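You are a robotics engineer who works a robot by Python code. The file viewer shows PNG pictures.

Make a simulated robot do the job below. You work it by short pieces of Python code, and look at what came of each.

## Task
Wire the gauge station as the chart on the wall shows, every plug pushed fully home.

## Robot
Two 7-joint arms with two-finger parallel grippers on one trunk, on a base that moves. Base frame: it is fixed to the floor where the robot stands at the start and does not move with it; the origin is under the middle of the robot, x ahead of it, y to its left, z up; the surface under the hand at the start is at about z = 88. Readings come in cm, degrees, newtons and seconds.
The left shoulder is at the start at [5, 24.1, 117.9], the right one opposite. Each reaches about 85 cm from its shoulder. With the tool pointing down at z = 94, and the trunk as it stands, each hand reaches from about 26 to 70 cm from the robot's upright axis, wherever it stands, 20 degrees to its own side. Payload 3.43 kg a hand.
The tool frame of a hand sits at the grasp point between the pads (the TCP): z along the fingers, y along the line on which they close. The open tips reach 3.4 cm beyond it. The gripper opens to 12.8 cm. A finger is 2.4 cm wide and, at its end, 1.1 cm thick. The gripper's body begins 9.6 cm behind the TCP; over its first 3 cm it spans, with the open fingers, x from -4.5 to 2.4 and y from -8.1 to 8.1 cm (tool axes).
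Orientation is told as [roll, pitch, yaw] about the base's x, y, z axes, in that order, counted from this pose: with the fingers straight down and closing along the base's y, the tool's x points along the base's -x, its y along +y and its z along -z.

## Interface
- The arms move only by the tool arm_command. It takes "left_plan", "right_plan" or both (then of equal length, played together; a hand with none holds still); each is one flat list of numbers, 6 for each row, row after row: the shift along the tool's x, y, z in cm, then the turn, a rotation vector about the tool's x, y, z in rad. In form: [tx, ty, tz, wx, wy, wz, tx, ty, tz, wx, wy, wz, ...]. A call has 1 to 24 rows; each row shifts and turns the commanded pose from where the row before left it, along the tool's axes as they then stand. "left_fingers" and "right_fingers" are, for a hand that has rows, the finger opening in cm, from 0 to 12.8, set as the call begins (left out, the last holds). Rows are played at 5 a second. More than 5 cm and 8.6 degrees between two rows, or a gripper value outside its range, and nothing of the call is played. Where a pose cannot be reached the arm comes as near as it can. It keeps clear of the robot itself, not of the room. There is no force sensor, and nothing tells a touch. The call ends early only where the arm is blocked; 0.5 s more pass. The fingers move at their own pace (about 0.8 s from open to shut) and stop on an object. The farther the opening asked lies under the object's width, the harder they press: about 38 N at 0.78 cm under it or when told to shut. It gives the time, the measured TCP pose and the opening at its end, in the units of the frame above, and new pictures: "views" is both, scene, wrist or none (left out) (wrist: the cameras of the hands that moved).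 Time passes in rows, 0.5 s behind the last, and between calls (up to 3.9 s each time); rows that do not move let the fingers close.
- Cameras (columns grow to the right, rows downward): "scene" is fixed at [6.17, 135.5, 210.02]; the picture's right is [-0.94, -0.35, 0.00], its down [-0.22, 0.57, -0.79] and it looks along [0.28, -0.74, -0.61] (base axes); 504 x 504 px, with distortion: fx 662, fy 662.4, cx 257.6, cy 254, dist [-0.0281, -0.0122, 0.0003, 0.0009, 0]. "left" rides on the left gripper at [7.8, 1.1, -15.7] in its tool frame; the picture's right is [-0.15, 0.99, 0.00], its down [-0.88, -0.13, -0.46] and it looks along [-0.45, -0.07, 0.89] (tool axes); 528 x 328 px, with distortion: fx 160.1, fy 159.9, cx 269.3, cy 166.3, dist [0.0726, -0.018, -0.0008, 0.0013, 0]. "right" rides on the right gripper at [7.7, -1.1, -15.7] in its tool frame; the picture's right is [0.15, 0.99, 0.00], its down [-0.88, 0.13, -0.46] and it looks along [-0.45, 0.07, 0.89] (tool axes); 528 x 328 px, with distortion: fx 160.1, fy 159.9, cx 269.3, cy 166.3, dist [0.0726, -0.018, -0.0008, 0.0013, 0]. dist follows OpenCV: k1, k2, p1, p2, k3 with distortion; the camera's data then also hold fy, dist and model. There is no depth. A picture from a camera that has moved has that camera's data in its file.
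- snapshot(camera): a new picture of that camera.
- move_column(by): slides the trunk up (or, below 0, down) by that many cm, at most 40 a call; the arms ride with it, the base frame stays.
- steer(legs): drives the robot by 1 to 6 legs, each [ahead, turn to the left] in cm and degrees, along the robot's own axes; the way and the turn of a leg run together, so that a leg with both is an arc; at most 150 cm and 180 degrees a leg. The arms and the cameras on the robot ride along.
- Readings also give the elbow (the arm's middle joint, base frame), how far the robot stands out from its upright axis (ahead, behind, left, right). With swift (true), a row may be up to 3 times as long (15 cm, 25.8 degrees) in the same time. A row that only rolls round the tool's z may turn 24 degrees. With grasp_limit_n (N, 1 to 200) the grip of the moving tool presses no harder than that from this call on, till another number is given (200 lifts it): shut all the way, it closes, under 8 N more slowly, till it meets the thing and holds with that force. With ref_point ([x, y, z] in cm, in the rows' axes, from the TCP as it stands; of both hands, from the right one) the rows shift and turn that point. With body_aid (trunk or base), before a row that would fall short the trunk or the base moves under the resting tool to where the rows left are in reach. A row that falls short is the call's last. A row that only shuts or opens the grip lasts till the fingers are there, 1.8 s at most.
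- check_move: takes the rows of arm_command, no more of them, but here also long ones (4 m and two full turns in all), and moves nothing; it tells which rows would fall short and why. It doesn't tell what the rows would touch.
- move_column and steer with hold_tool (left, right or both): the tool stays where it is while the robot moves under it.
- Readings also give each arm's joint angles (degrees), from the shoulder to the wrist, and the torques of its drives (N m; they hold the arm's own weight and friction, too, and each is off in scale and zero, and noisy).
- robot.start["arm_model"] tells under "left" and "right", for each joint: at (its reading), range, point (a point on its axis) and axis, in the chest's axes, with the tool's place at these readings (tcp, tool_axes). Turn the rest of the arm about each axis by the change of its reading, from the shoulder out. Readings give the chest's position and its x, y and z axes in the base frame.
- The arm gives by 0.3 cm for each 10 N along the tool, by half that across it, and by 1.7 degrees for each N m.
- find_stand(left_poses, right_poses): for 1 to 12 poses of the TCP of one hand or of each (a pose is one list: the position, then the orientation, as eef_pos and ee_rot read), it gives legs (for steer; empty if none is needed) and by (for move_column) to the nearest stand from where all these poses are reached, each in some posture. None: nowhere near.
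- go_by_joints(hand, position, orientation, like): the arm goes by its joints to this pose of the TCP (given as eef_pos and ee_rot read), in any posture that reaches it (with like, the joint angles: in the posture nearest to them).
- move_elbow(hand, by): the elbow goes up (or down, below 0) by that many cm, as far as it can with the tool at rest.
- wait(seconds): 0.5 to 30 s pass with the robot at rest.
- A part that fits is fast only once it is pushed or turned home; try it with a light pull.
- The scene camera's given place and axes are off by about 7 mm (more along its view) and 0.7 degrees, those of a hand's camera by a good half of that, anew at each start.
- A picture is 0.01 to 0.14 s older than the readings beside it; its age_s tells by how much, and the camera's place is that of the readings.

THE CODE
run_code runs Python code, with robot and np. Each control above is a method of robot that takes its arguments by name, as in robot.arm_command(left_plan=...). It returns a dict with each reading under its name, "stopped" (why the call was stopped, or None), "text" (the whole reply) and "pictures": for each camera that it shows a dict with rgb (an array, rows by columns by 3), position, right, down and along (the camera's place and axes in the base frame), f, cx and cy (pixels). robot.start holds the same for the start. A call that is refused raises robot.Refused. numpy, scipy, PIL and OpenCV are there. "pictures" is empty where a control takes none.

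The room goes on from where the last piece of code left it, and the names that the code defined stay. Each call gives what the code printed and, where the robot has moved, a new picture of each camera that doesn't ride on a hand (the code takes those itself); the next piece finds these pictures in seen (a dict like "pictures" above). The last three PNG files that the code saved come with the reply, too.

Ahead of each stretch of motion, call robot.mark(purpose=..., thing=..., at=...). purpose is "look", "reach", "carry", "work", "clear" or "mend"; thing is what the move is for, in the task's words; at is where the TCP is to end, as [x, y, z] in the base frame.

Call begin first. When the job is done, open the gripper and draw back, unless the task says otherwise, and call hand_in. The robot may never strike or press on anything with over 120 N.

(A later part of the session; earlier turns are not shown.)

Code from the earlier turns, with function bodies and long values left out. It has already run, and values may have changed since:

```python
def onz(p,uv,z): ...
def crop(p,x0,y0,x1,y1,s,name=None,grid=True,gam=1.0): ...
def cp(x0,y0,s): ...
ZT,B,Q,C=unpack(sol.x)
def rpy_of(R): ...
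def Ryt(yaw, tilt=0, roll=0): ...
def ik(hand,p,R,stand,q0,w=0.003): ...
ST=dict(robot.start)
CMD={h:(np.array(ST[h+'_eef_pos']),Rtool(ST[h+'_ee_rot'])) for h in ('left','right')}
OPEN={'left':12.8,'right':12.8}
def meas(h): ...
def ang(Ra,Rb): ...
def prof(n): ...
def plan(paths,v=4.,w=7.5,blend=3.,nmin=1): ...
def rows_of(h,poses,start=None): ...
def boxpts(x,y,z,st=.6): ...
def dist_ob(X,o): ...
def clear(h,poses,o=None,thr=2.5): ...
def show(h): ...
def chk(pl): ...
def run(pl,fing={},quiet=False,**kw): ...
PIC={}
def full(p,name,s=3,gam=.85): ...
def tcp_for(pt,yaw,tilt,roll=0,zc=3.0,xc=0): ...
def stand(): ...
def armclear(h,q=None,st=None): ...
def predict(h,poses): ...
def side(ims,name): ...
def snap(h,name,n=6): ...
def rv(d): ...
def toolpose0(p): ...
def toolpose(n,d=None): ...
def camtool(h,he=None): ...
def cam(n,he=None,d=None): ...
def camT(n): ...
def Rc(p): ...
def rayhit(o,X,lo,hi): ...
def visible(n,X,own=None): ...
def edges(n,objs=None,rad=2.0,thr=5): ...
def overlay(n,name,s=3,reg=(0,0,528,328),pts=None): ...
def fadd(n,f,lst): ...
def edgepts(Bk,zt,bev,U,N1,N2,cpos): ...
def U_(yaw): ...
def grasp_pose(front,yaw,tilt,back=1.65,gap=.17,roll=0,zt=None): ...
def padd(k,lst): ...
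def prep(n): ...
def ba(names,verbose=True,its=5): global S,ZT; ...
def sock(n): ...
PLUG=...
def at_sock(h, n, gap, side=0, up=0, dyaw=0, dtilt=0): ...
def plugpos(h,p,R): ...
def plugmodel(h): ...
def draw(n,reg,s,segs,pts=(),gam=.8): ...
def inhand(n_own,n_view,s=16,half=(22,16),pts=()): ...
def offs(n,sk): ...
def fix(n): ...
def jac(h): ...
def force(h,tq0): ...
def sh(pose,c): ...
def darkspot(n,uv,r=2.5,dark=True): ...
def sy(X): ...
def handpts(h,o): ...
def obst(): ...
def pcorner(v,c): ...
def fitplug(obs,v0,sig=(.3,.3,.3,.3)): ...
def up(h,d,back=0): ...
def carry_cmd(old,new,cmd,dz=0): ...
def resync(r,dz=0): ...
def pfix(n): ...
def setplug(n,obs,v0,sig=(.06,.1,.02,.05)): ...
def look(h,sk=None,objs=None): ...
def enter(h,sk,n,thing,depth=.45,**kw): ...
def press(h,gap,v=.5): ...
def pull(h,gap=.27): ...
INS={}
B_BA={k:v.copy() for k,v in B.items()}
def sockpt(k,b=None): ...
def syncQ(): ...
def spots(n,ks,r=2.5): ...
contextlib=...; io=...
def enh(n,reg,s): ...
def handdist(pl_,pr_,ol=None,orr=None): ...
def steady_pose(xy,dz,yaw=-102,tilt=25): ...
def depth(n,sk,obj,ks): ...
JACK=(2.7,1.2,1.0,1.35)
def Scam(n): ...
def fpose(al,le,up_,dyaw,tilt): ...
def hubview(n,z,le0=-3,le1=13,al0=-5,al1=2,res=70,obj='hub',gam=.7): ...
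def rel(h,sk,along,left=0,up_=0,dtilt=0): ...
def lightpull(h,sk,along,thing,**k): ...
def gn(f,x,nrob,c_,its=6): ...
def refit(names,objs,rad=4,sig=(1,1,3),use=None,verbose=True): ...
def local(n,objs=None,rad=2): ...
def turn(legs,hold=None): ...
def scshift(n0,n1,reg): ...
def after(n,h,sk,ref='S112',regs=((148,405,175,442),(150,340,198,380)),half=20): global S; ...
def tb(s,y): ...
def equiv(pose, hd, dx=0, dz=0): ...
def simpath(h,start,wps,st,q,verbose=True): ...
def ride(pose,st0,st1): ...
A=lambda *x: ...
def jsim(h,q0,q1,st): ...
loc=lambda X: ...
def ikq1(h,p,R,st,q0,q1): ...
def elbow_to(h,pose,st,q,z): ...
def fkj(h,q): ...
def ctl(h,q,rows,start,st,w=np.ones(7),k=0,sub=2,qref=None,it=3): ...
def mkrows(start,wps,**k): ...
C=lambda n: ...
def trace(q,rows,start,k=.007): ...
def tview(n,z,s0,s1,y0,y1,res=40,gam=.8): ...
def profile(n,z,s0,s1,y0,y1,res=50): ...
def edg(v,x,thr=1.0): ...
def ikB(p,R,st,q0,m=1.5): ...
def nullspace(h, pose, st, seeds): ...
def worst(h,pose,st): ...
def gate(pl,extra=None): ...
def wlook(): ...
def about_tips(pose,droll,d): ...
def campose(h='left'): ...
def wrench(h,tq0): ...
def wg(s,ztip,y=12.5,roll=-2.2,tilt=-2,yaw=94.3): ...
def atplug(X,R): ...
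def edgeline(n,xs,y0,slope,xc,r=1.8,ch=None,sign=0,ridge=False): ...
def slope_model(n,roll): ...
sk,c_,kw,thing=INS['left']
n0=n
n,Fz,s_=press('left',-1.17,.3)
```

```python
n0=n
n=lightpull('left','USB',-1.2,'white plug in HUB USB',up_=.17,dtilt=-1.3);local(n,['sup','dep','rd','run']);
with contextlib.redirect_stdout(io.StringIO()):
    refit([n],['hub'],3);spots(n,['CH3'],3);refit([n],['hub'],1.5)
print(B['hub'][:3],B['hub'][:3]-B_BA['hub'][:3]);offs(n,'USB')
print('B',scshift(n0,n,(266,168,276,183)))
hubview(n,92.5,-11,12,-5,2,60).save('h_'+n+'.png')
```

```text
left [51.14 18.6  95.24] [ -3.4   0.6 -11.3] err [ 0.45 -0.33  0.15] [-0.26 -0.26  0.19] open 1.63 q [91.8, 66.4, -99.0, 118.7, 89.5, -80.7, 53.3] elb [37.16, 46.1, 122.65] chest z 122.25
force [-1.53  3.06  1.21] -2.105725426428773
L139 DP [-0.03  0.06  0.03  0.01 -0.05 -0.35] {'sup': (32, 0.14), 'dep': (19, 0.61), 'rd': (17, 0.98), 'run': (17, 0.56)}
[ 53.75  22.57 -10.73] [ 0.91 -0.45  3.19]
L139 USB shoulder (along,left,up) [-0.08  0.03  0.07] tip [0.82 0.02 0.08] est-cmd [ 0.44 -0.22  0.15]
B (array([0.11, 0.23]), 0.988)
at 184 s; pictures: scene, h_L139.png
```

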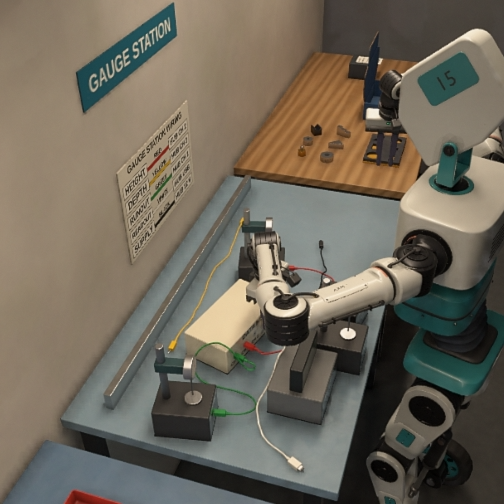

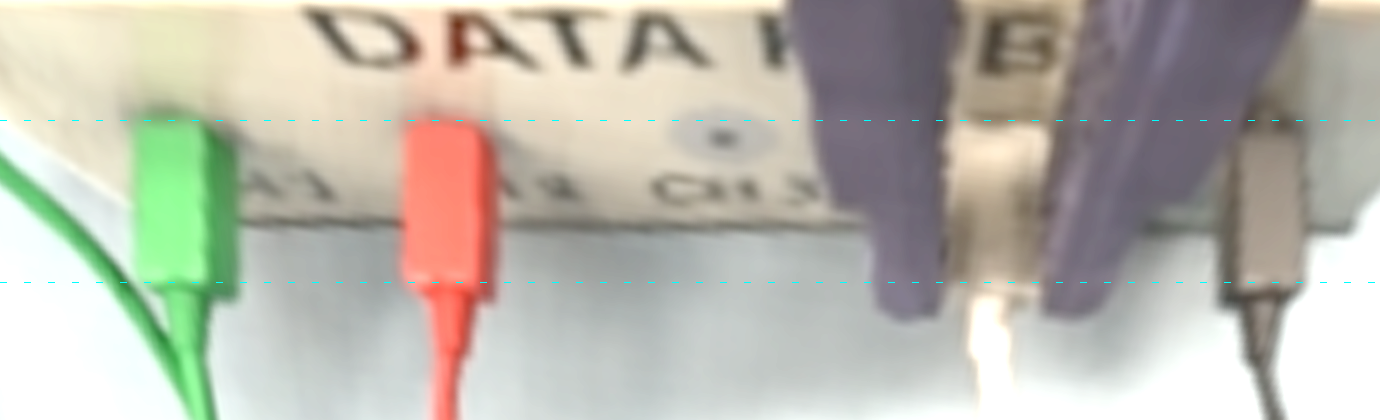

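```python
side([crop(PIC['L118'],184,38,216,74,18),crop(PIC['L119'],242,114,274,150,18)],'y_L118.png')
snap('scene','tmp',8);print(scshift('SL118','tmp',(160,330,182,356)))
```

```text
(array([0.02, 0.01]), 0.971)
at 184 s; pictures: y_L118.png
```

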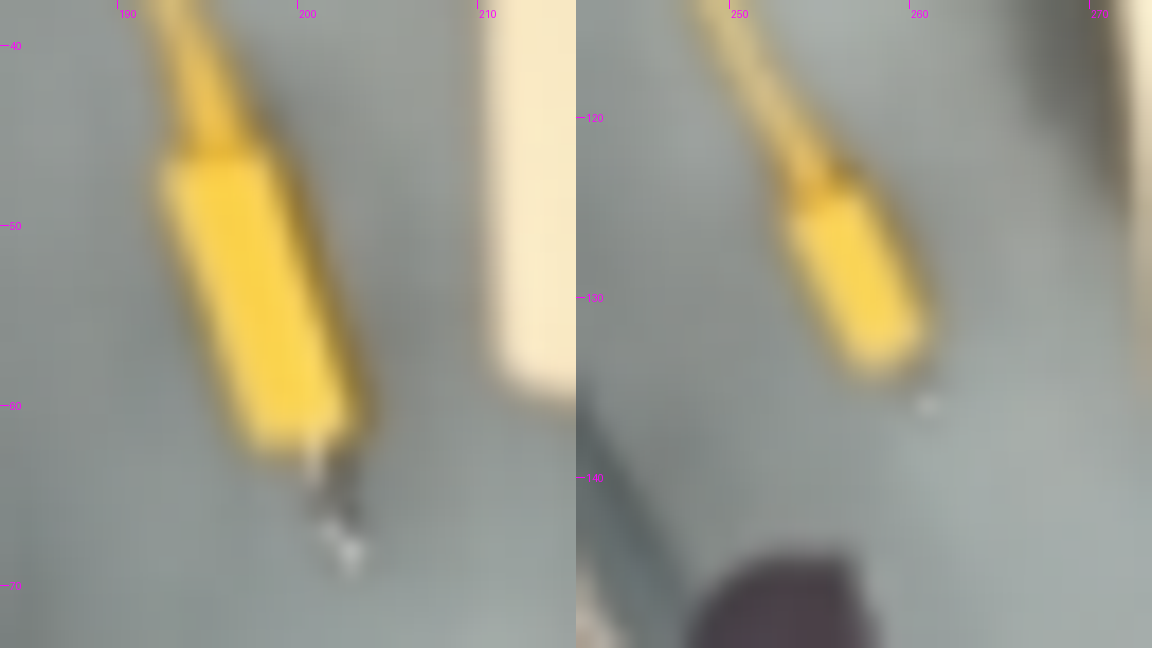

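```python
c=cp(184,38,18);c2=cp(242-32,114,18)
yL=fitplug([('L118',k,c(*uv)) for k,uv in (('BRT',(156,165)),('BLT',(268,155)),('FRT',(252,458)),('FLT',(362,445)),('tip',(355,570)))]+[('L119',k,c2(*uv)) for k,uv in (('BRT',(783,222)),('BLT',(862,195)),('FRT',(858,388)),('FLT',(932,352)),('tip',(932,415)))],[73.5,32,94,*JACK],(.05,.05,.02,.05))
g=grasp_pose(yL[:2],yL[2],12,1.78,.18);pre=(g[0]+[0,0,3],g[1])
p0,R0=CMD['left'];p0=p0+.25*U_(-11)
wps=[(p0-R0[:,2]*7,R0),(A(54,20,107),Ryt(5,3)),(A(66,25,107),Ryt(62,9)),(g[0]+[-1,-.3,10],Ryt(yL[2]-4,12)),pre]
pl=plan({'left':wps},v=4,w=8.3,blend=2.5);OPEN['left']=2.4
pl['left']=[(CMD['left'][0]+.15*U_(-11),R0),(p0,R0)]+pl['left']
T=ctl('left',ST['left_joint angles'],pl['left'],CMD['left'],stand(),k=.007);print(T[-1])
if gate(pl,{'left':[g]}):
    robot.mark(purpose='reach',thing='yellow lead, plug for HUB CH3',at=list(map(float,g[0])))
    run(pl,{'left':2.4});print(armclear('left'))
    n,=look('left');full(PIC[n],'a_'+n+'.png');crop(PIC[n],242,122,292,167,22,'b_'+n+'.png')
```

```text
plug [73.13 32.71 94.55  2.73  1.25  1.01  1.31] res 1.05
(array([ 83.59,  40.89, -86.12,  51.4 ,  75.79, -92.31, 117.66]), array([ 45.38,  35.2 , 119.63]))
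20 rows: every row is in reach
left {('finger', 'hub'): (0.84, 1)}
left [73.4  29.93 94.94] [ -0.1 -12.3  95. ] err [ 0.07 -0.3   0.24] [ 0.31 -0.07  0.43] open 2.39 q [90.3, 39.9, -101.4, 50.8, 86.5, -87.2, 118.9] elb [45.61, 34.47, 122.09] chest z 122.49
{}
L140 DP [-0.14  0.11 -0.02  0.06 -0.02 -0.  ] {'rd': (14, 0.57), 'hub': (37, 0.4)}
at 189 s; pictures: scene, a_L140.png, b_L140.png
```

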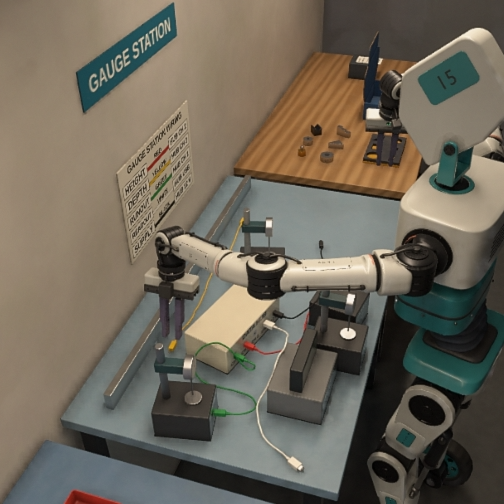

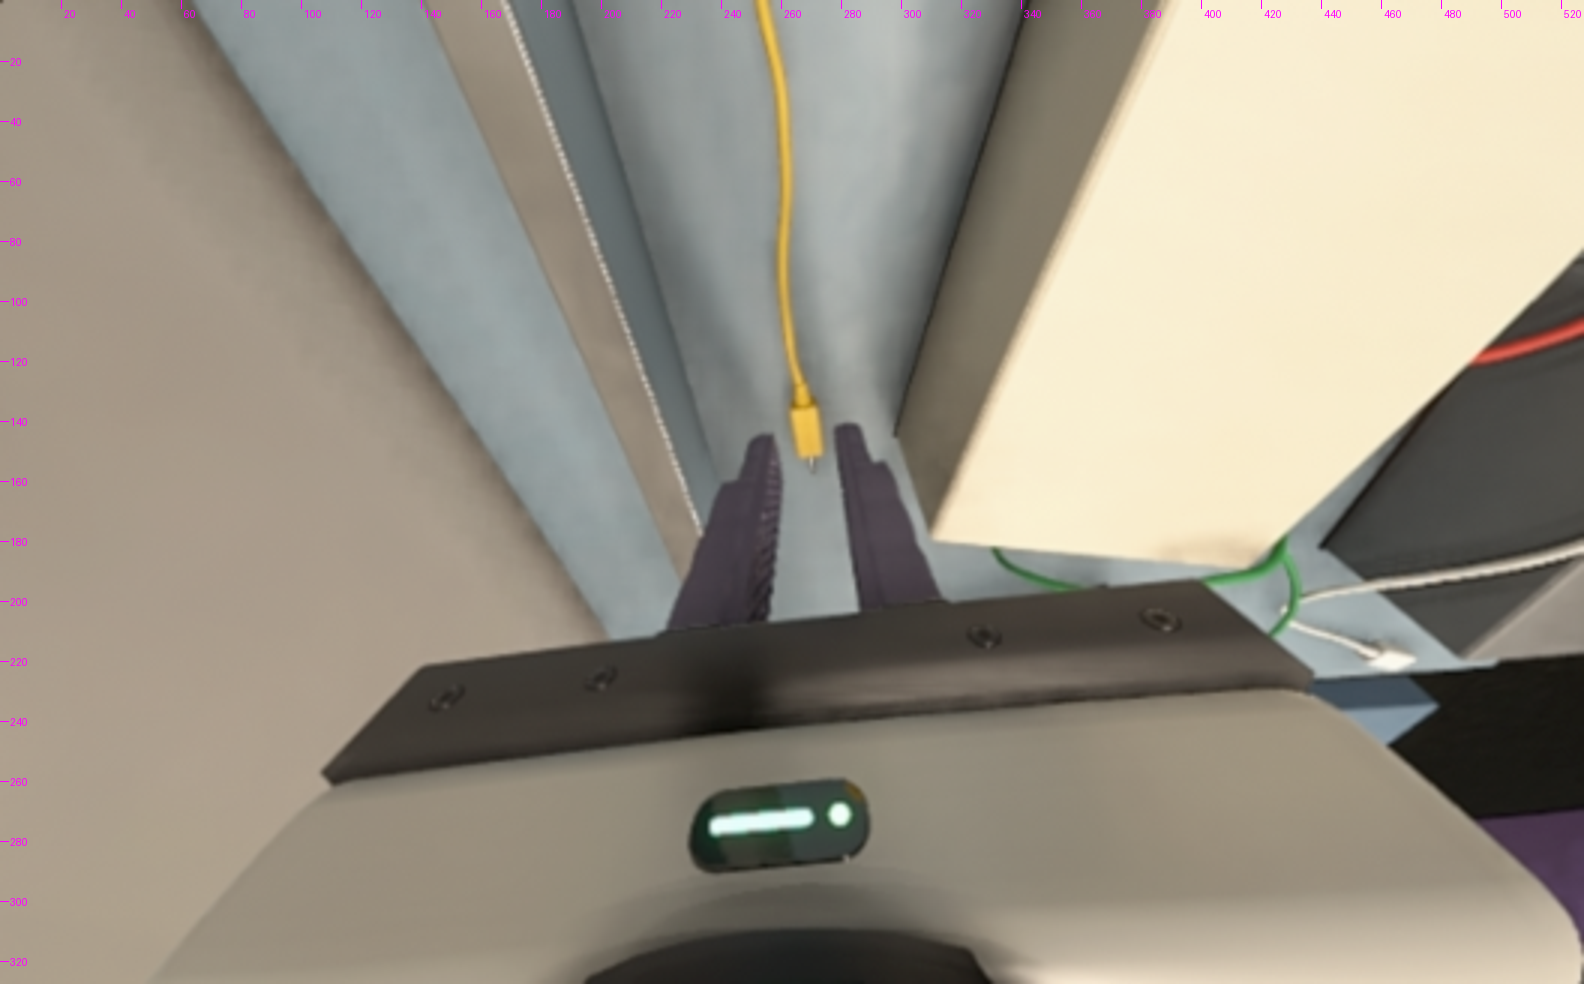

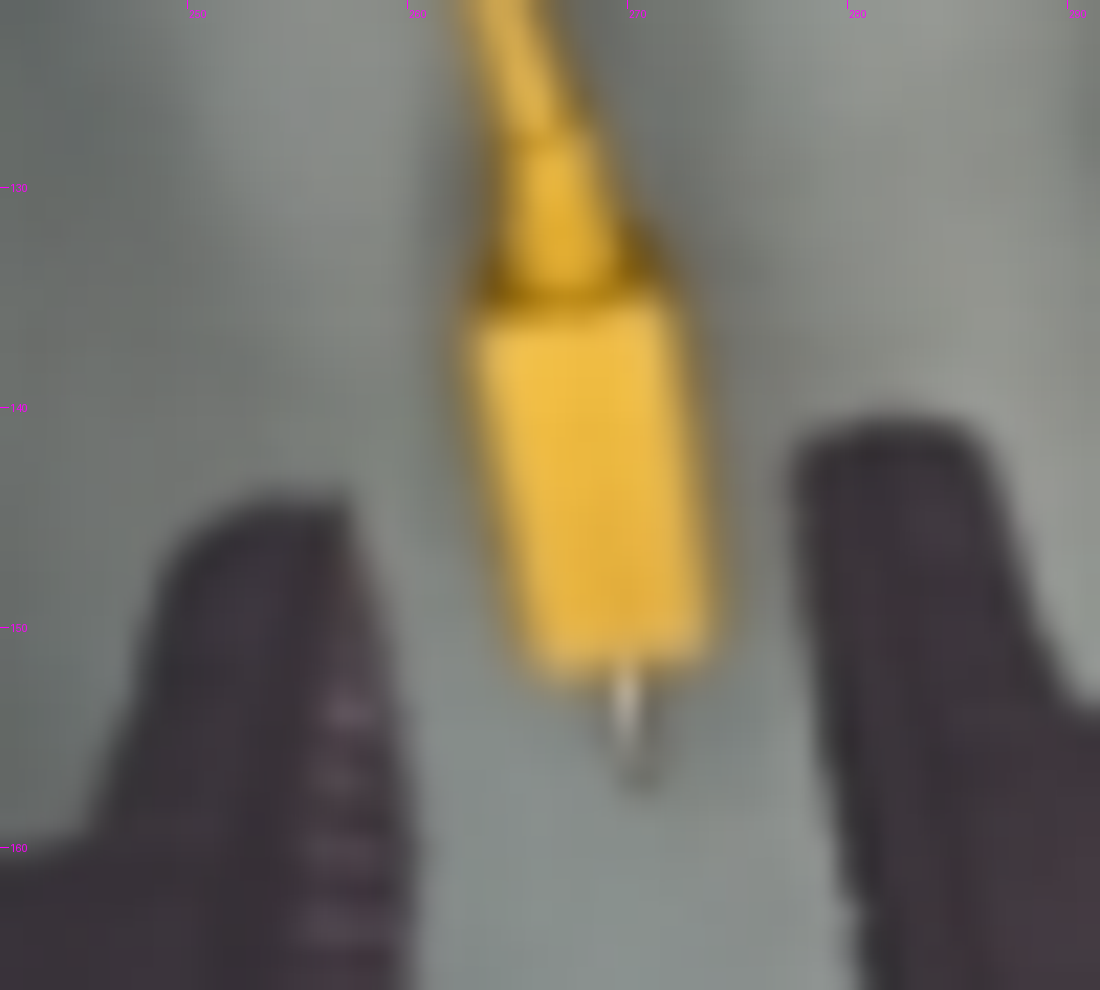

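```python
c=cp(242,122,22)
v=fitplug([(n,k,c(*uv)) for k,uv in (('BRT',(468,335)),('BLT',(675,300)),('FRT',(535,688)),('FLT',(718,662)),('tip',(642,800)),('BLb',(655,220)))],[73.1,32.7,94.5,*JACK],(.05,.05,.02,.05))
cfix=pfix(n);print(cfix);g=sh(grasp_pose(v[:2],v[2],12,1.75,.13),cfix)
pl=plan({'left':[(g[0]+[0,0,1.3],g[1]),g]},v=1.5,blend=.6,nmin=4)
if gate(pl):
    run(pl);run({'left':[g]*3},{'left':0})
    n,=look('left');crop(PIC[n],248,134,292,178,24,'c_'+n+'.png')
    snap('scene','S'+n,8);crop(PIC['S'+n],230,420,350,504,10,'s_'+n+'.png');print(sy(onz(Scam('S'+n),A(297,464),88.8)))
```

```text
plug [73.01 32.8  94.76  2.74  1.24  1.    1.38] res 0.41
[ 0.15  0.12 -0.25]
4 rows: every row is in reach
left {('finger', 'hub'): (1.96, 3), ('finger', 'rail'): (2.18, 3), ('finger', 'table'): (-0.12, 3)}
left [73.64 30.35 91.5 ] [ -0.1 -12.3  94.9] err [ 0.28 -0.13  0.09] [ 0.31 -0.07  0.12] open 2.36 q [86.3, 38.6, -100.9, 47.6, 85.8, -83.8, 117.7] elb [45.72, 34.3, 120.72] chest z 122.49
left [73.6 30.3 91.5] [  0.  -12.2  94.9] err [ 0.24 -0.18  0.09] [0.2  0.02 0.14] open 1.18 q [86.3, 38.7, -100.8, 47.7, 85.8, -83.9, 117.7] elb [45.72, 34.3, 120.72] chest z 122.48
L141 DP [-0.05  0.03 -0.02  0.02 -0.05  0.18] {'hub': (28, 0.18)}
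[35.17 51.59 88.8 ]
at 191 s; pictures: scene, c_L141.png, s_L141.png
```

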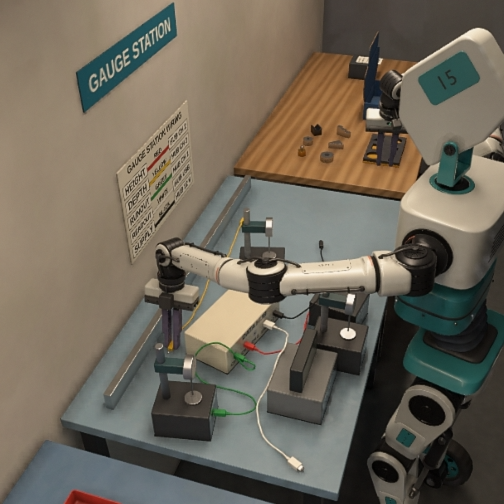

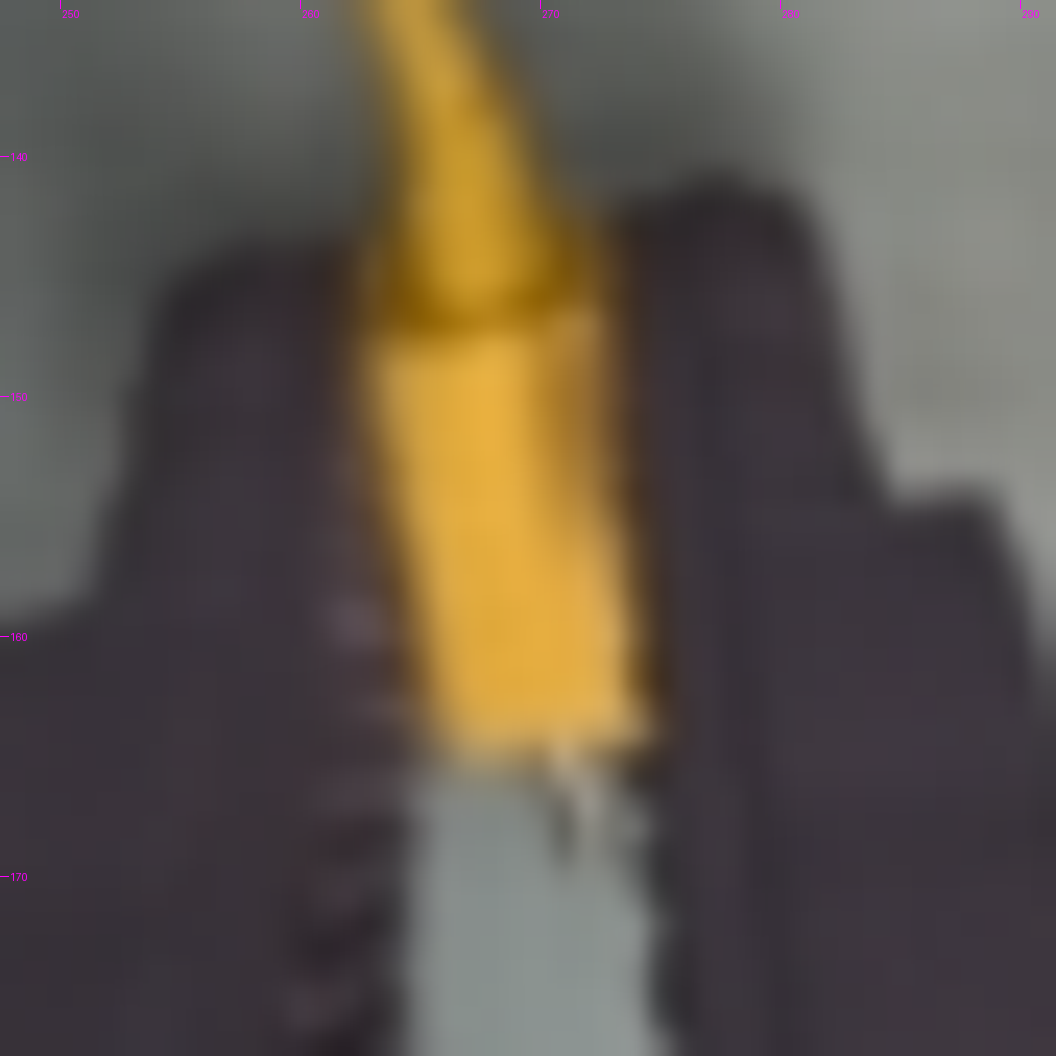

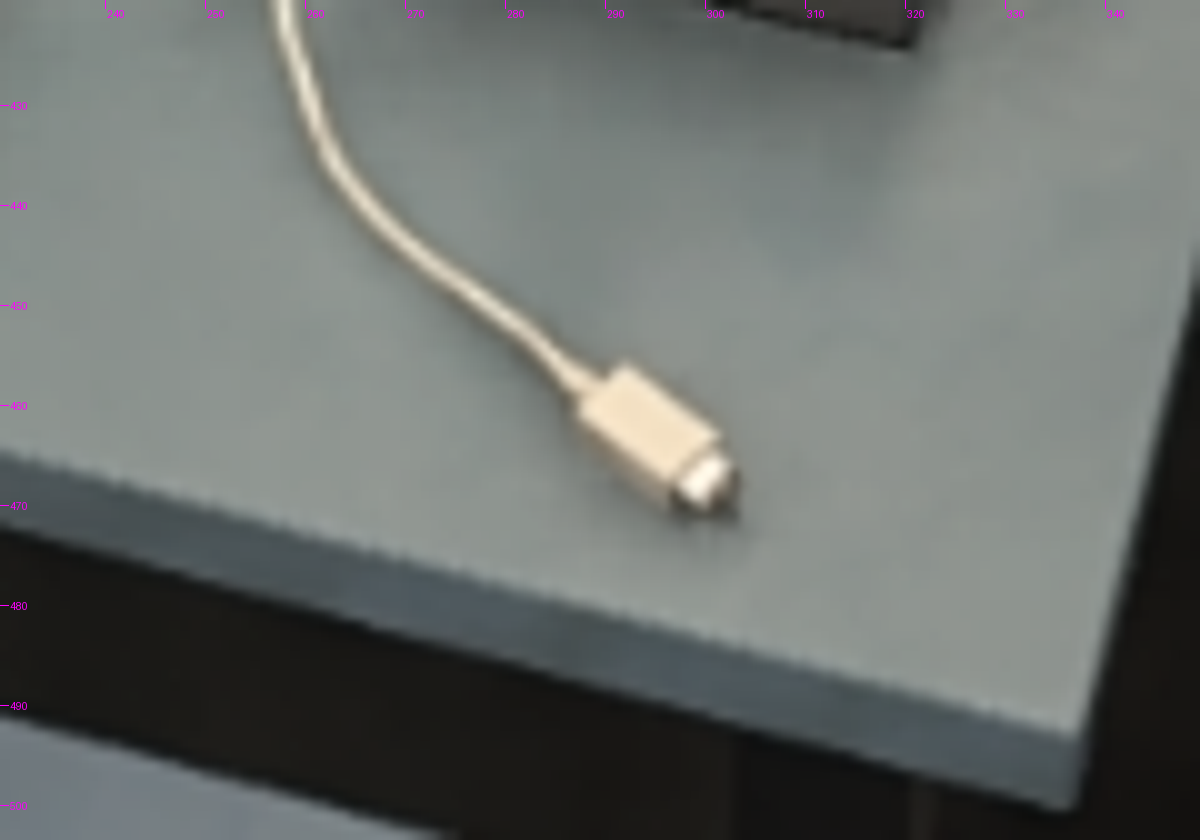

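```python
c=cp(248,134,24);c1=cp(242,122,22)
ob=[(k,c(*uv)) for k,uv in (('BRT',(365,352)),('BLT',(605,315)),('FRT',(445,772)),('FLT',(660,742)),('tip',(590,875)))]
v=setplug(n,ob,[73.0,32.8,94.8,2.72,1.27,1.03,1.38],(.06,.1,.02,.05));print(PLUG['left'])
st=stand();H0=(A(58,17,114),Ryt(20,14))
pl=plan({'left':[(CMD['left'][0]+[0,-.3,8],CMD['left'][1]),(A(69,25,109),Ryt(78,13)),H0]},v=4,w=8,blend=3);gate(pl)
T=ctl('left',ST['left_joint angles'],pl['left'],CMD['left'],st,k=.007);print(T[-1])
q=T[-1][0]
for hd in (-5,5,15,22,25):
    s2=[st[0],st[1],hd,st[3]];q,e,el=ik('left',*H0,s2,q);print(hd,q.round(),round(e,2),el.round(),armclear('left',q,s2))
s2=[st[0],st[1],23,st[3]];rp=ride(CMD['right'],st,s2);print(rp[0],rpy_of(rp[1]))
gR=grasp_pose([77.55,-29.1],-86,12,1.75,.15);print(gR[0])
simpath('right',rp,[(gR[0]+[-2,0,12],gR[1]),gR],s2,np.array(ST['right_joint angles']))
for hd in (-13,-5,5,15,23):
    s3=[st[0],st[1],hd,st[3]];rp_=ride(CMD['right'],st,s3);print(hd,rp_[0].round(),clear('right',[rp_],thr=6),armclear('right',None,s3),handdist(H0,rp_))
```

```text
plug [73.27 32.75 95.42  2.74  1.22  1.03  1.37] res 0.29
F [-1.7  -0.03  3.49] tilt 12.139081693206666 yaw in hand 0.34964154046673507
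{'F': array([-1.7 ,  0.  ,  3.49]), 'tilt': np.float64(12.139081693206666), 'roll': 0, 'pin': np.float64(1.3703872627941296), 'dims': (np.float64(2.7412613964510055), np.float64(1.224553787785822), np.float64(1.0309823793425634))}
14 rows: every row is in reach
left {('finger', 'table'): (1.43, 0)}
(array([ 103.16,   53.73,  -79.21,  108.47,   90.08, -107.07,   85.93]), array([ 41.22,  41.18, 127.38]))
-5 [ 103.   42.  -80.  101.   89. -105.   82.] 0.0 [ 39.  41. 128.] {}
5 [ 102.   28.  -81.   90.   87. -102.   77.] 0.0 [ 36.  39. 129.] {}
15 [103.  13. -81.  78.  86. -99.  69.] 0.0 [ 33.  37. 129.] {}
22 [103.   2. -81.  68.  86. -97.  64.] 0.0 [ 31.  35. 130.] {}
25 [103.  -2. -81.  64.  86. -96.  61.] 0.0 [ 30.  33. 130.] {}
[ 49.51 -11.09 117.87] [  0.   -11.8  -41.35]
[ 77.38 -26.65  91.67]
  q [  96.   47. -122.   53.  -80.   75.  -67.] err 0.0 margin 12 j 6 elb [ 50. -32. 124.] {} {('finger', 'table'): (0.15, 12), ('finger', 'rail'): (2.08, 12)}
-13 [ 35. -34. 118.] {} {} 32.7
-5 [ 39. -30. 118.] {} {} 28.4
5 [ 44. -24. 118.] {} {} 22.9
15 [ 48. -17. 118.] {} {} 17.4
23 [ 50. -11. 118.] {} {} 12.9
at 191 s; pictures: scene
```

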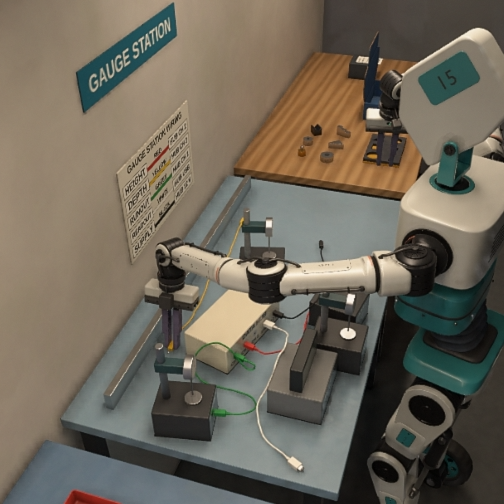

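```python
H0=(A(57.5,17,108),Ryt(62,13))
q=np.array(ST['left_joint angles'])
pl=plan({'left':[(CMD['left'][0]+[0,-.3,8.5],CMD['left'][1]),(A(68,24,107),Ryt(84,13)),H0]},v=4,w=8,blend=3)
q=ctl('left',q,pl['left'],CMD['left'],st,k=.007)[-1][0]
for hd in (-12.5,-5,5,15,23):
    s3=[st[0],st[1],hd,st[3]];q,e,el=ik('left',*H0,s3,q);rp_=ride(CMD['right'],st,s3);print(hd,q.round(),round(e,2),el.round(),armclear('left',q,s3),handdist(H0,rp_))
if gate(pl):
    robot.mark(purpose='carry',thing='yellow lead to HUB CH3',at=list(map(float,at_sock('left','CH3',0)[0])))
    run(pl);print(armclear('left'))
    n,=look('left');full(PIC[n],'a_'+n+'.png',2)
    snap('scene','S'+n,8);crop(PIC['S'+n],150,170,380,380,6,'s_'+n+'.png',gam=.85)
```

```text
-12.5 [ 100.   50.  -87.  106.   89. -107.  129.] 0.0 [ 43.  39. 126.] {} 30.5
-5 [  99.   38.  -87.   98.   88. -105.  125.] 0.0 [ 41.  39. 127.] {} 26.6
5 [  99.   23.  -87.   86.   86. -103.  119.] 0.0 [ 38.  37. 127.] {} 20.8
15 [  99.    8.  -87.   73.   85. -101.  111.] 0.0 [ 35.  34. 128.] {} 13.4
23 [ 99.  -5. -88.  61.  85. -99. 104.] 0.0 [ 32.  31. 128.] {} 7.7
10 rows: every row is in reach
left {('finger', 'table'): (1.38, 0)}
left [ 57.58  16.85 108.19] [  0.1 -13.1  62.4] err [ 0.08 -0.15  0.19] [0.13 0.04 0.42] open 1.18 q [106.8, 49.0, -95.2, 105.2, 92.5, -102.8, 129.6] elb [42.29, 39.34, 128.73] chest z 122.3
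{}
L142 DP [-0.02 -0.02 -0.01 -0.09 -0.05 -0.24] {'dep': (24, 0.47), 'rd': (67, 0.46), 'hub': (80, 0.37), 'hei': (32, 0.43), 'run': (11, 0.31), 'disp': (34, 0.17)}
at 193 s; pictures: scene, a_L142.png, s_L142.png
```

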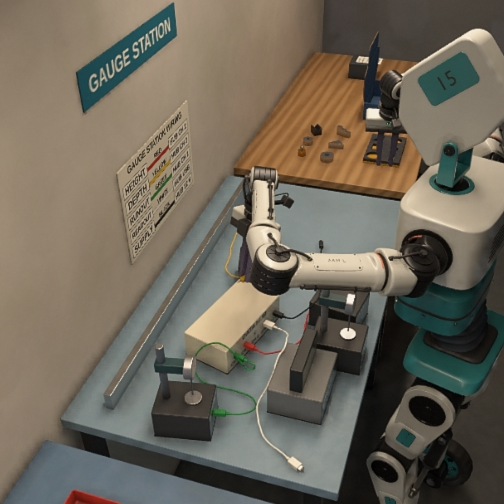

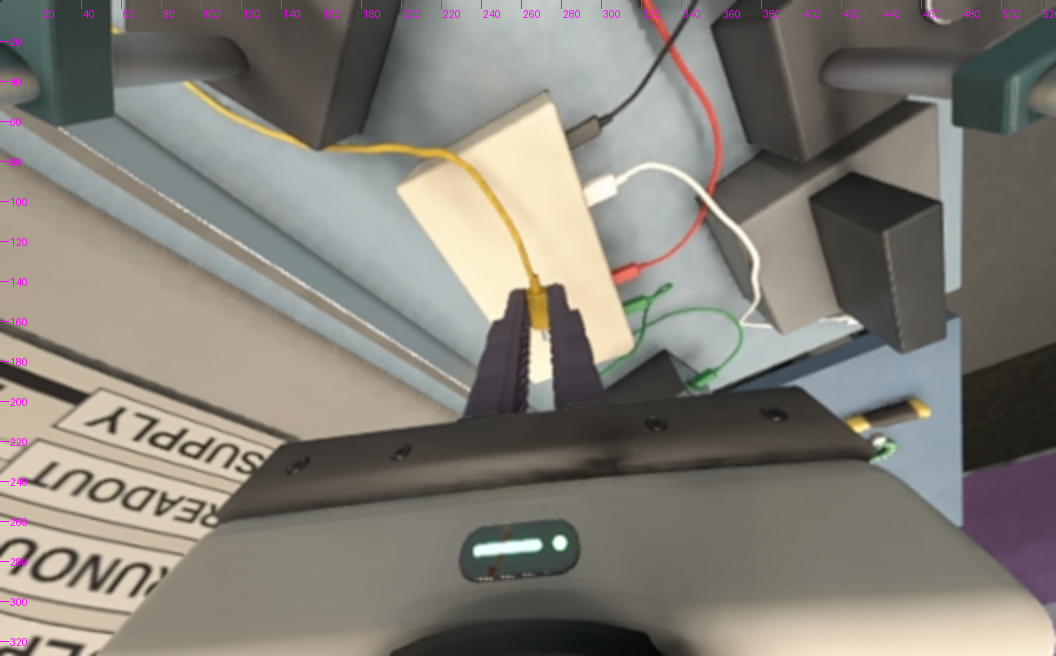

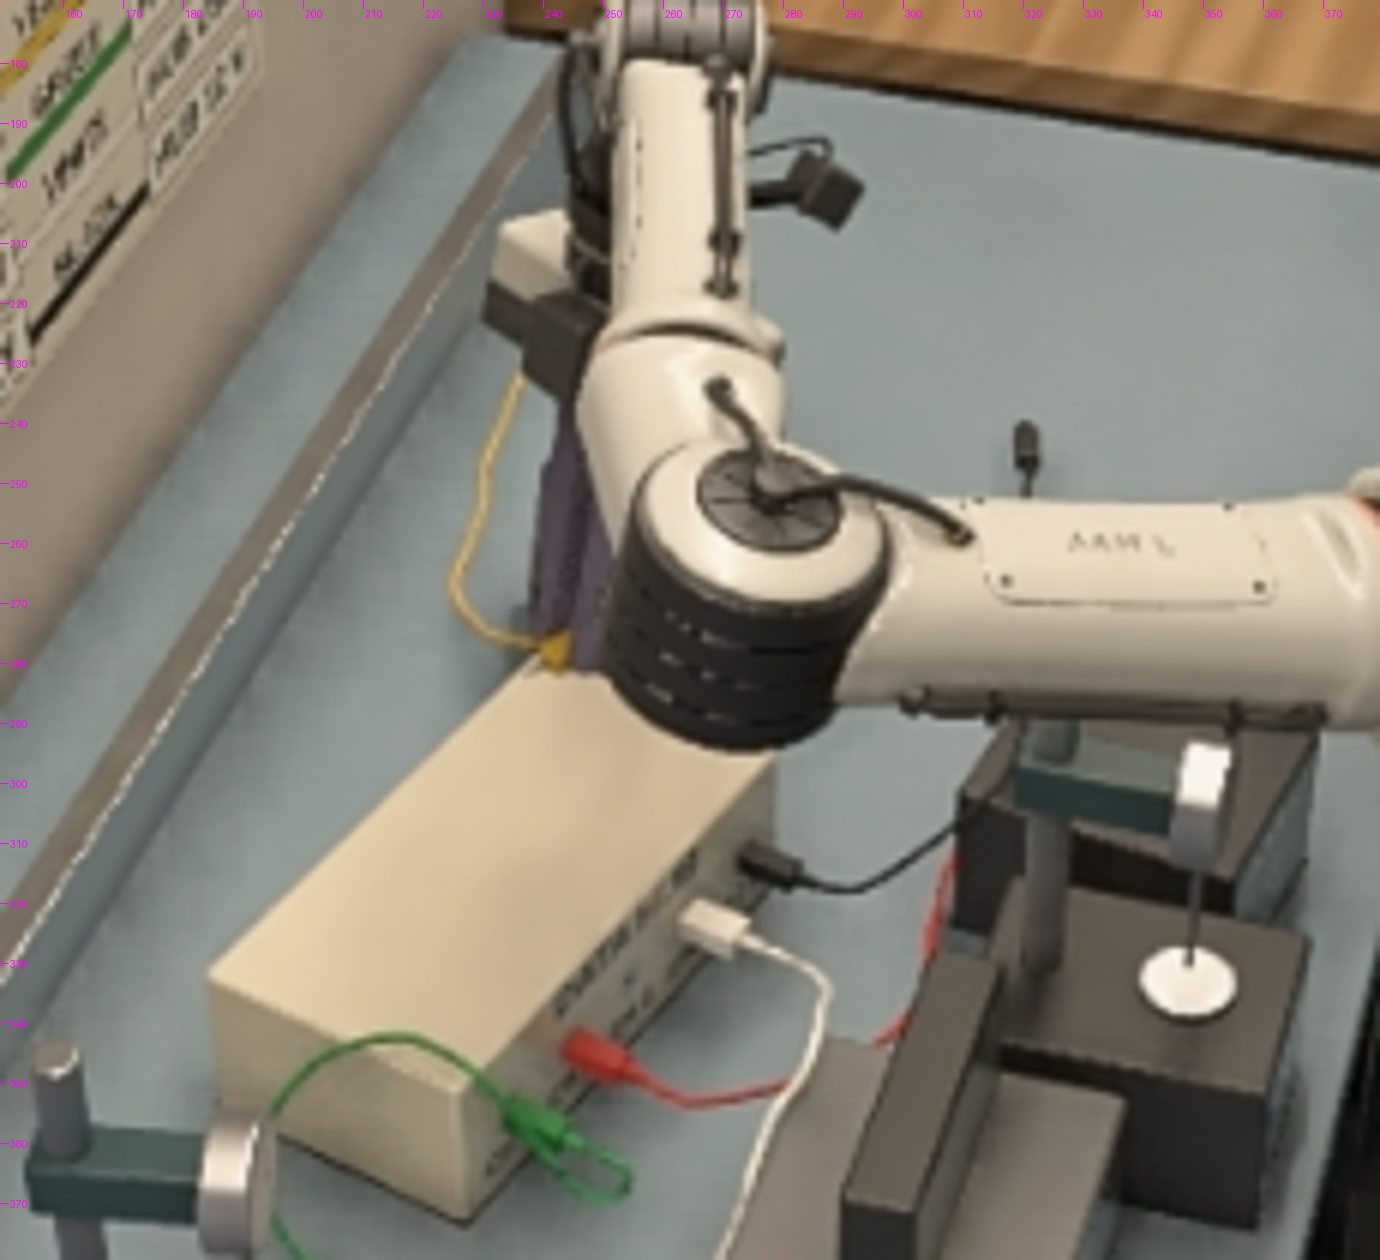

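```python
robot.mark(purpose='reach',thing='yellow lead, plug for DEPTH',at=list(map(float,gR[0])))
r=turn([[0,34]],hold='left');print(armclear('left'),armclear('right'))
nl,=look('left');n,=look('right');full(PIC[n],'a_'+n+'.png')
```

```text
stand [  7.11  -0.2   21.   122.33] None
left [ 57.88  16.4  108.18] [  0.1 -13.1  61.6] err [ 0.38 -0.6   0.18] [ 0.13  0.04 -0.38] open 1.18 q [102.9, -3.5, -92.7, 61.9, 90.3, -96.8, 105.0] elb [32.43, 31.19, 128.92] chest z 122.33
right [ 49.21 -12.82 117.9 ] [ -0.1 -11.6 -43.4] err [ 0.02 -0.26  0.03] [ 0.07  0.21 -0.07] open 2.29 q [138.0, 54.9, -106.6, 120.8, -64.5, 104.1, -53.4] elb [41.61, -39.09, 136.15] chest z 122.33
{} {}
L143 DP [-0.12  0.    0.02 -0.09  0.03  0.22] {'dep': (21, 0.45), 'rd': (66, 0.44), 'hub': (82, 0.46), 'hei': (31, 0.26), 'run': (11, 0.24), 'disp': (34, 0.19)}
R144 DP [ 0.12 -0.    0.02 -0.01 -0.01  0.28] {'sup': (6, 1.36), 'hub': (71, 0.5), 'hei': (57, 0.41)}
at 199 s; pictures: scene, a_R144.png
```

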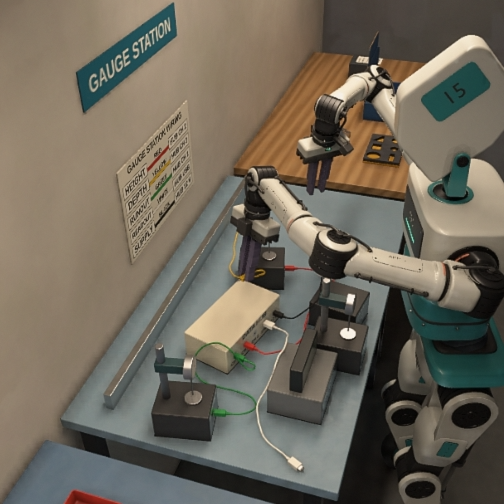

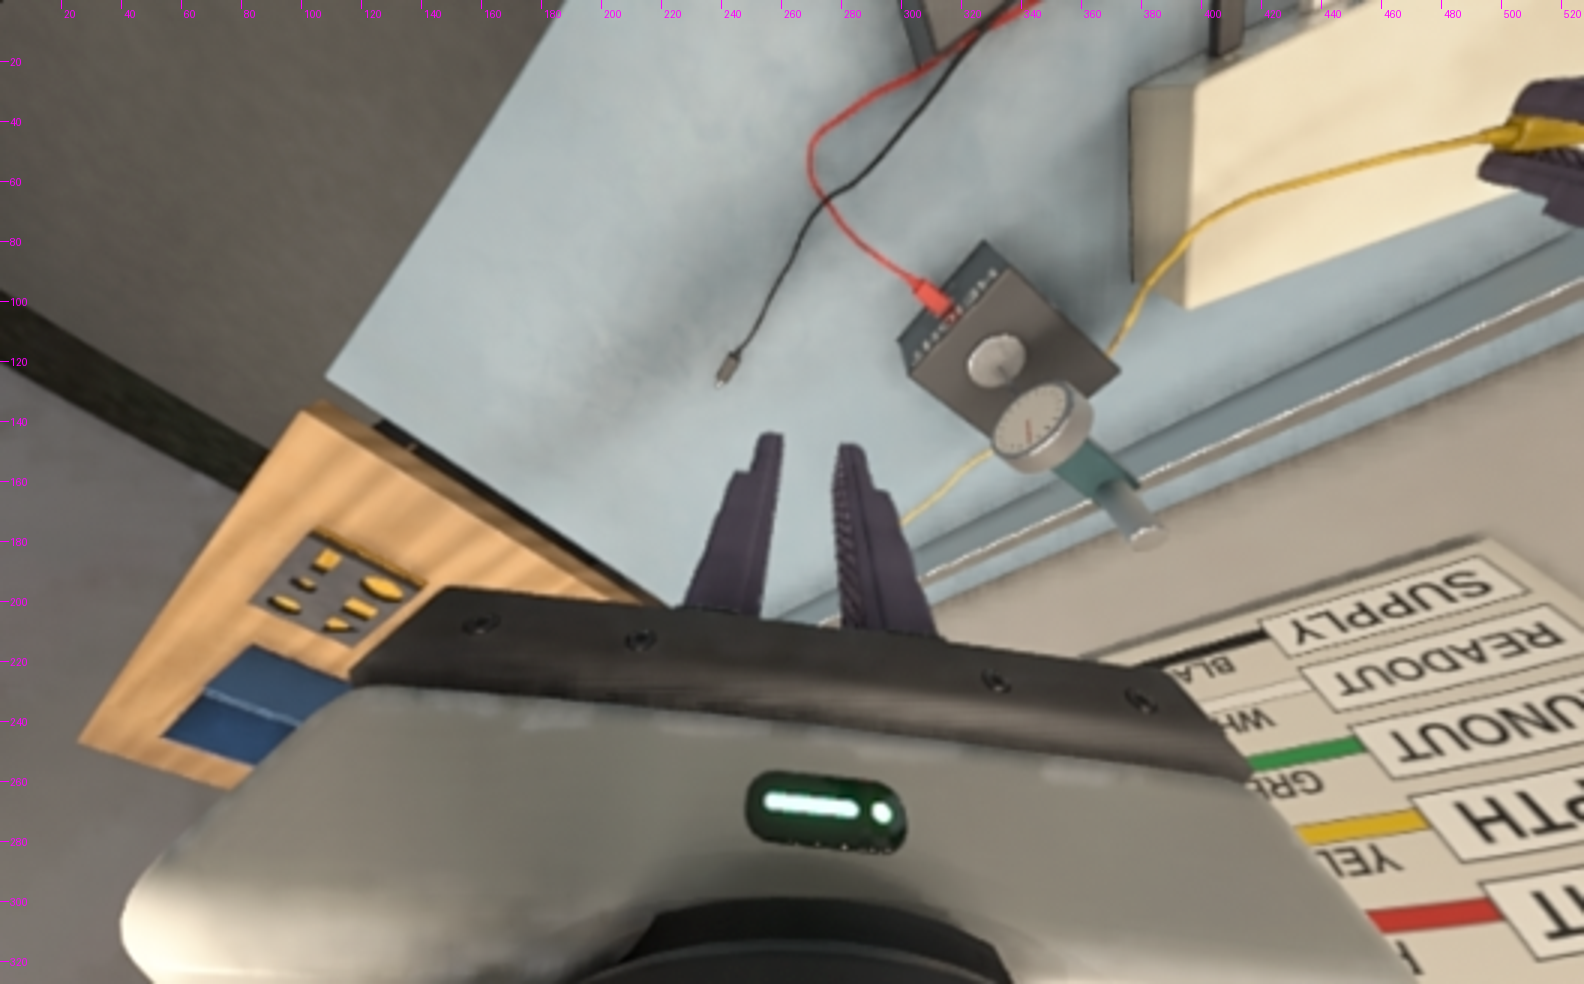

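```python
CMD['left']=(meas('left')[0]-[.08,-.15,.19],meas('left')[1])
print('black',onz(cam(n),A(242,123),89))
gR=grasp_pose([77.55,-29.1],-86,12,1.75,.15);pre=(gR[0]+[0,0,5],gR[1])
pl=plan({'right':[(A(64,-22,113),Ryt(-68,12)),(gR[0]+[-1.5,0,12],Ryt(-84,12)),pre]},v=4.2,w=8,blend=3.5)
T=ctl('right',ST['right_joint angles'],pl['right'],CMD['right'],stand(),k=.007);print(T[-1],[armclear('right',t_[0]) for t_ in T[::3]])
if gate(pl,{'right':[gR]}):
    run(pl,{'right':2.6});print(armclear('right'))
    n,=look('right');full(PIC[n],'a_'+n+'.png');crop(PIC[n],240,108,300,168,18,'b_'+n+'.png')
```

```text
black [ 50.55 -24.48  89.  ]
(array([  97.92,   45.58, -113.8 ,   51.51,  -85.48,   83.82,  -68.04]), array([ 49.27, -32.19, 124.7 ])) [{}, {}, {}, {}]
12 rows: every row is in reach
right {}
right [ 77.38 -27.01  96.75] [ -0.5 -12.  -85.8] err [ 0.   -0.36  0.08] [-0.03  0.49  0.1 ] open 2.56 q [100.3, 44.5, -119.7, 50.5, -81.0, 82.4, -69.2] elb [49.58, -31.72, 125.2] chest z 122.27
{}
R145 DP [0. 0. 0. 0. 0. 0.] {}
at 202 s; pictures: scene, a_R145.png, b_R145.png
```

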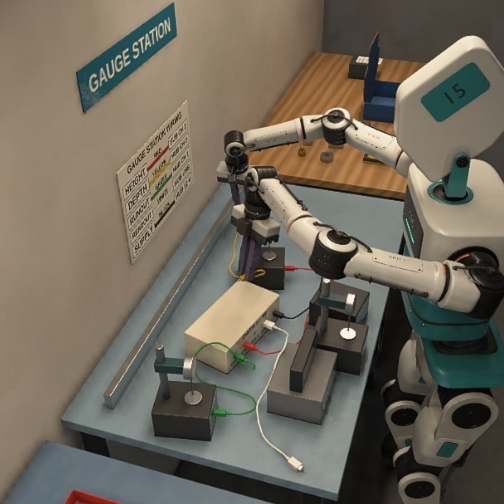

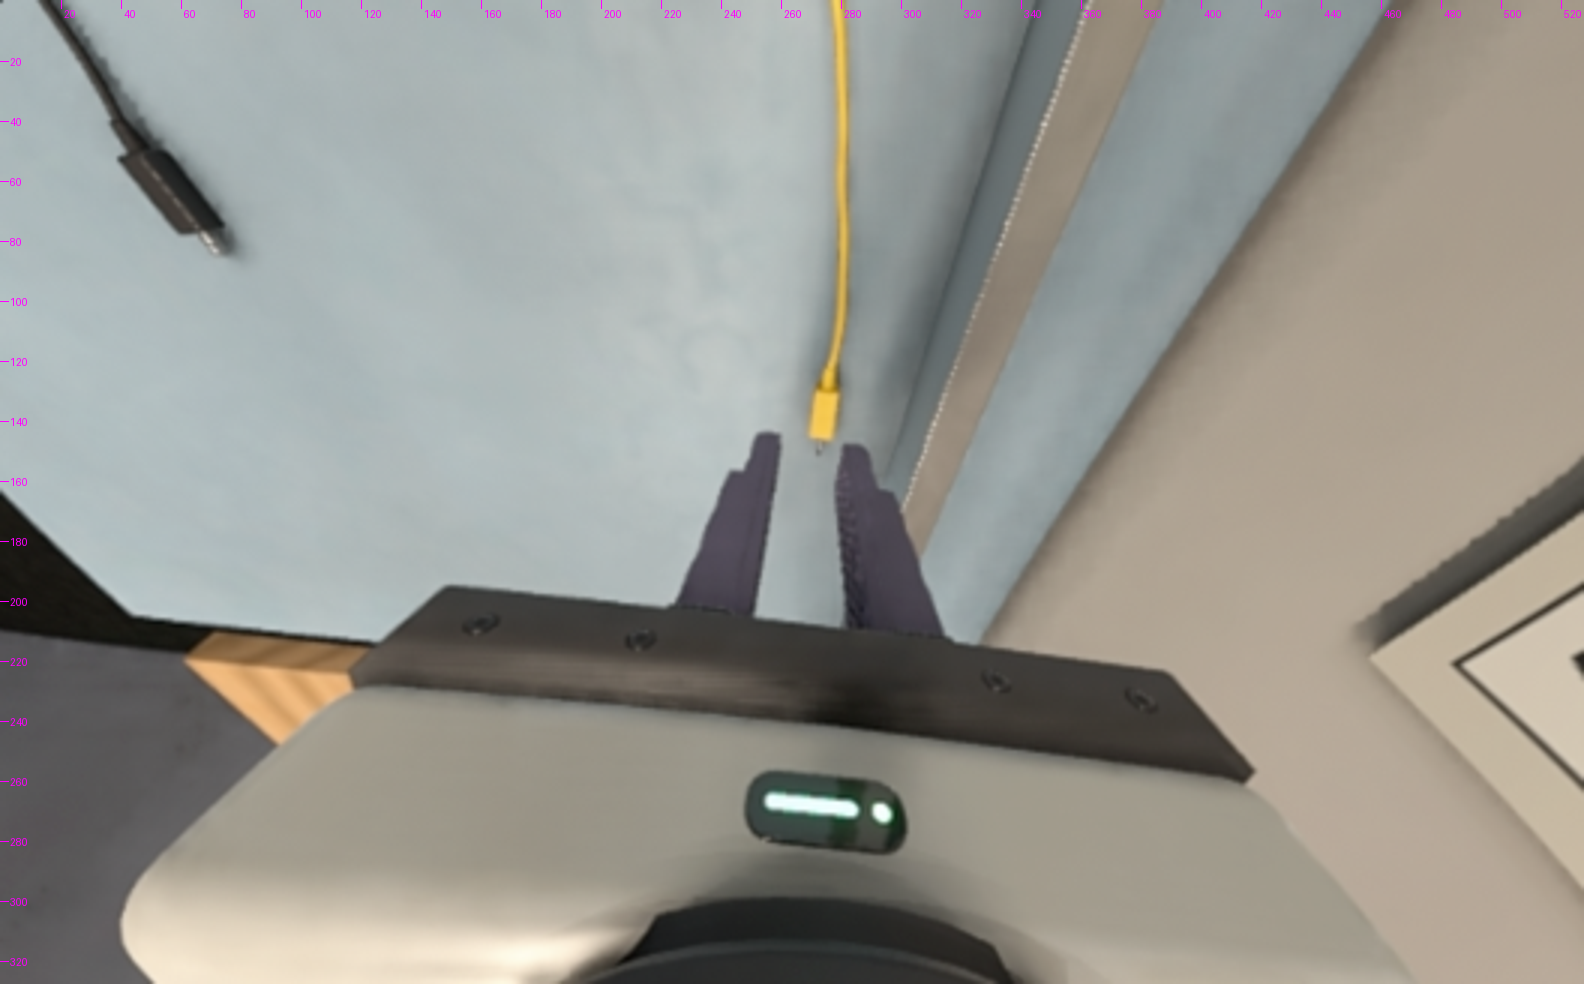

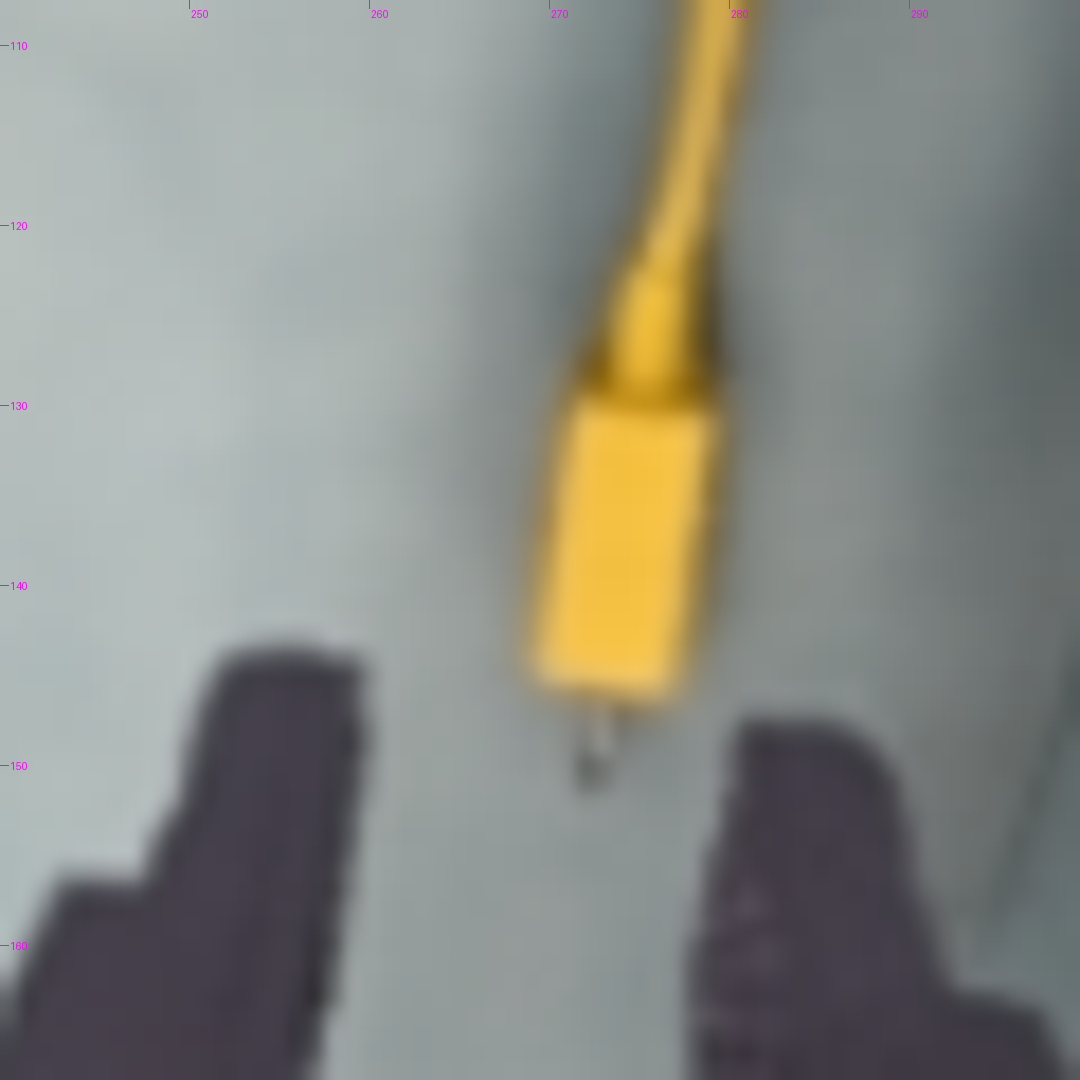

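```python
c=cp(240,108,18);YD=(2.74,1.26,1.03,1.37)
v=fitplug([(n,k,c(*uv)) for k,uv in (('BRT',(570,397)),('BLT',(720,413)),('FRT',(528,683)),('FLT',(678,703)),('tip',(588,795)))],[77.5,-29,-86,*YD],(.05,.05,.02,.05))
cfix=pfix(n);print(cfix);g=sh(grasp_pose(v[:2],v[2],12,1.75,.15),cfix);nR0=n;vR0=v
pl=plan({'right':[(g[0]+[0,0,1.8],g[1]),g]},v=1.8,blend=.6,nmin=4)
if gate(pl):
    run(pl);run({'right':[g]*3},{'right':0})
    n,=look('right');crop(PIC[n],248,134,292,178,24,'c_'+n+'.png')
```

```text
plug [ 78.08 -29.06 -84.02   2.76   1.27   1.03   1.39] res 0.26
[ 0.07  0.29 -0.1 ]
4 rows: every row is in reach
right {('finger', 'rail'): (1.37, 3), ('finger', 'table'): (0.05, 3)}
right [ 77.66 -26.6   91.62] [ -0.4 -12.  -84. ] err [-0.23 -0.28  0.04] [-0.04  0.39 -0.06] open 2.56 q [93.6, 42.3, -118.9, 46.7, -80.9, 76.9, -71.3] elb [49.92, -30.69, 122.62] chest z 122.27
right [ 77.67 -26.6   91.61] [ -0.4 -12.  -84. ] err [-0.22 -0.28  0.03] [-0.04  0.39 -0.06] open 1.16 q [93.6, 42.3, -118.9, 46.8, -80.9, 76.9, -71.2] elb [49.92, -30.69, 122.62] chest z 122.27
R146 DP [0. 0. 0. 0. 0. 0.] {}
at 204 s; pictures: scene, c_R146.png
```

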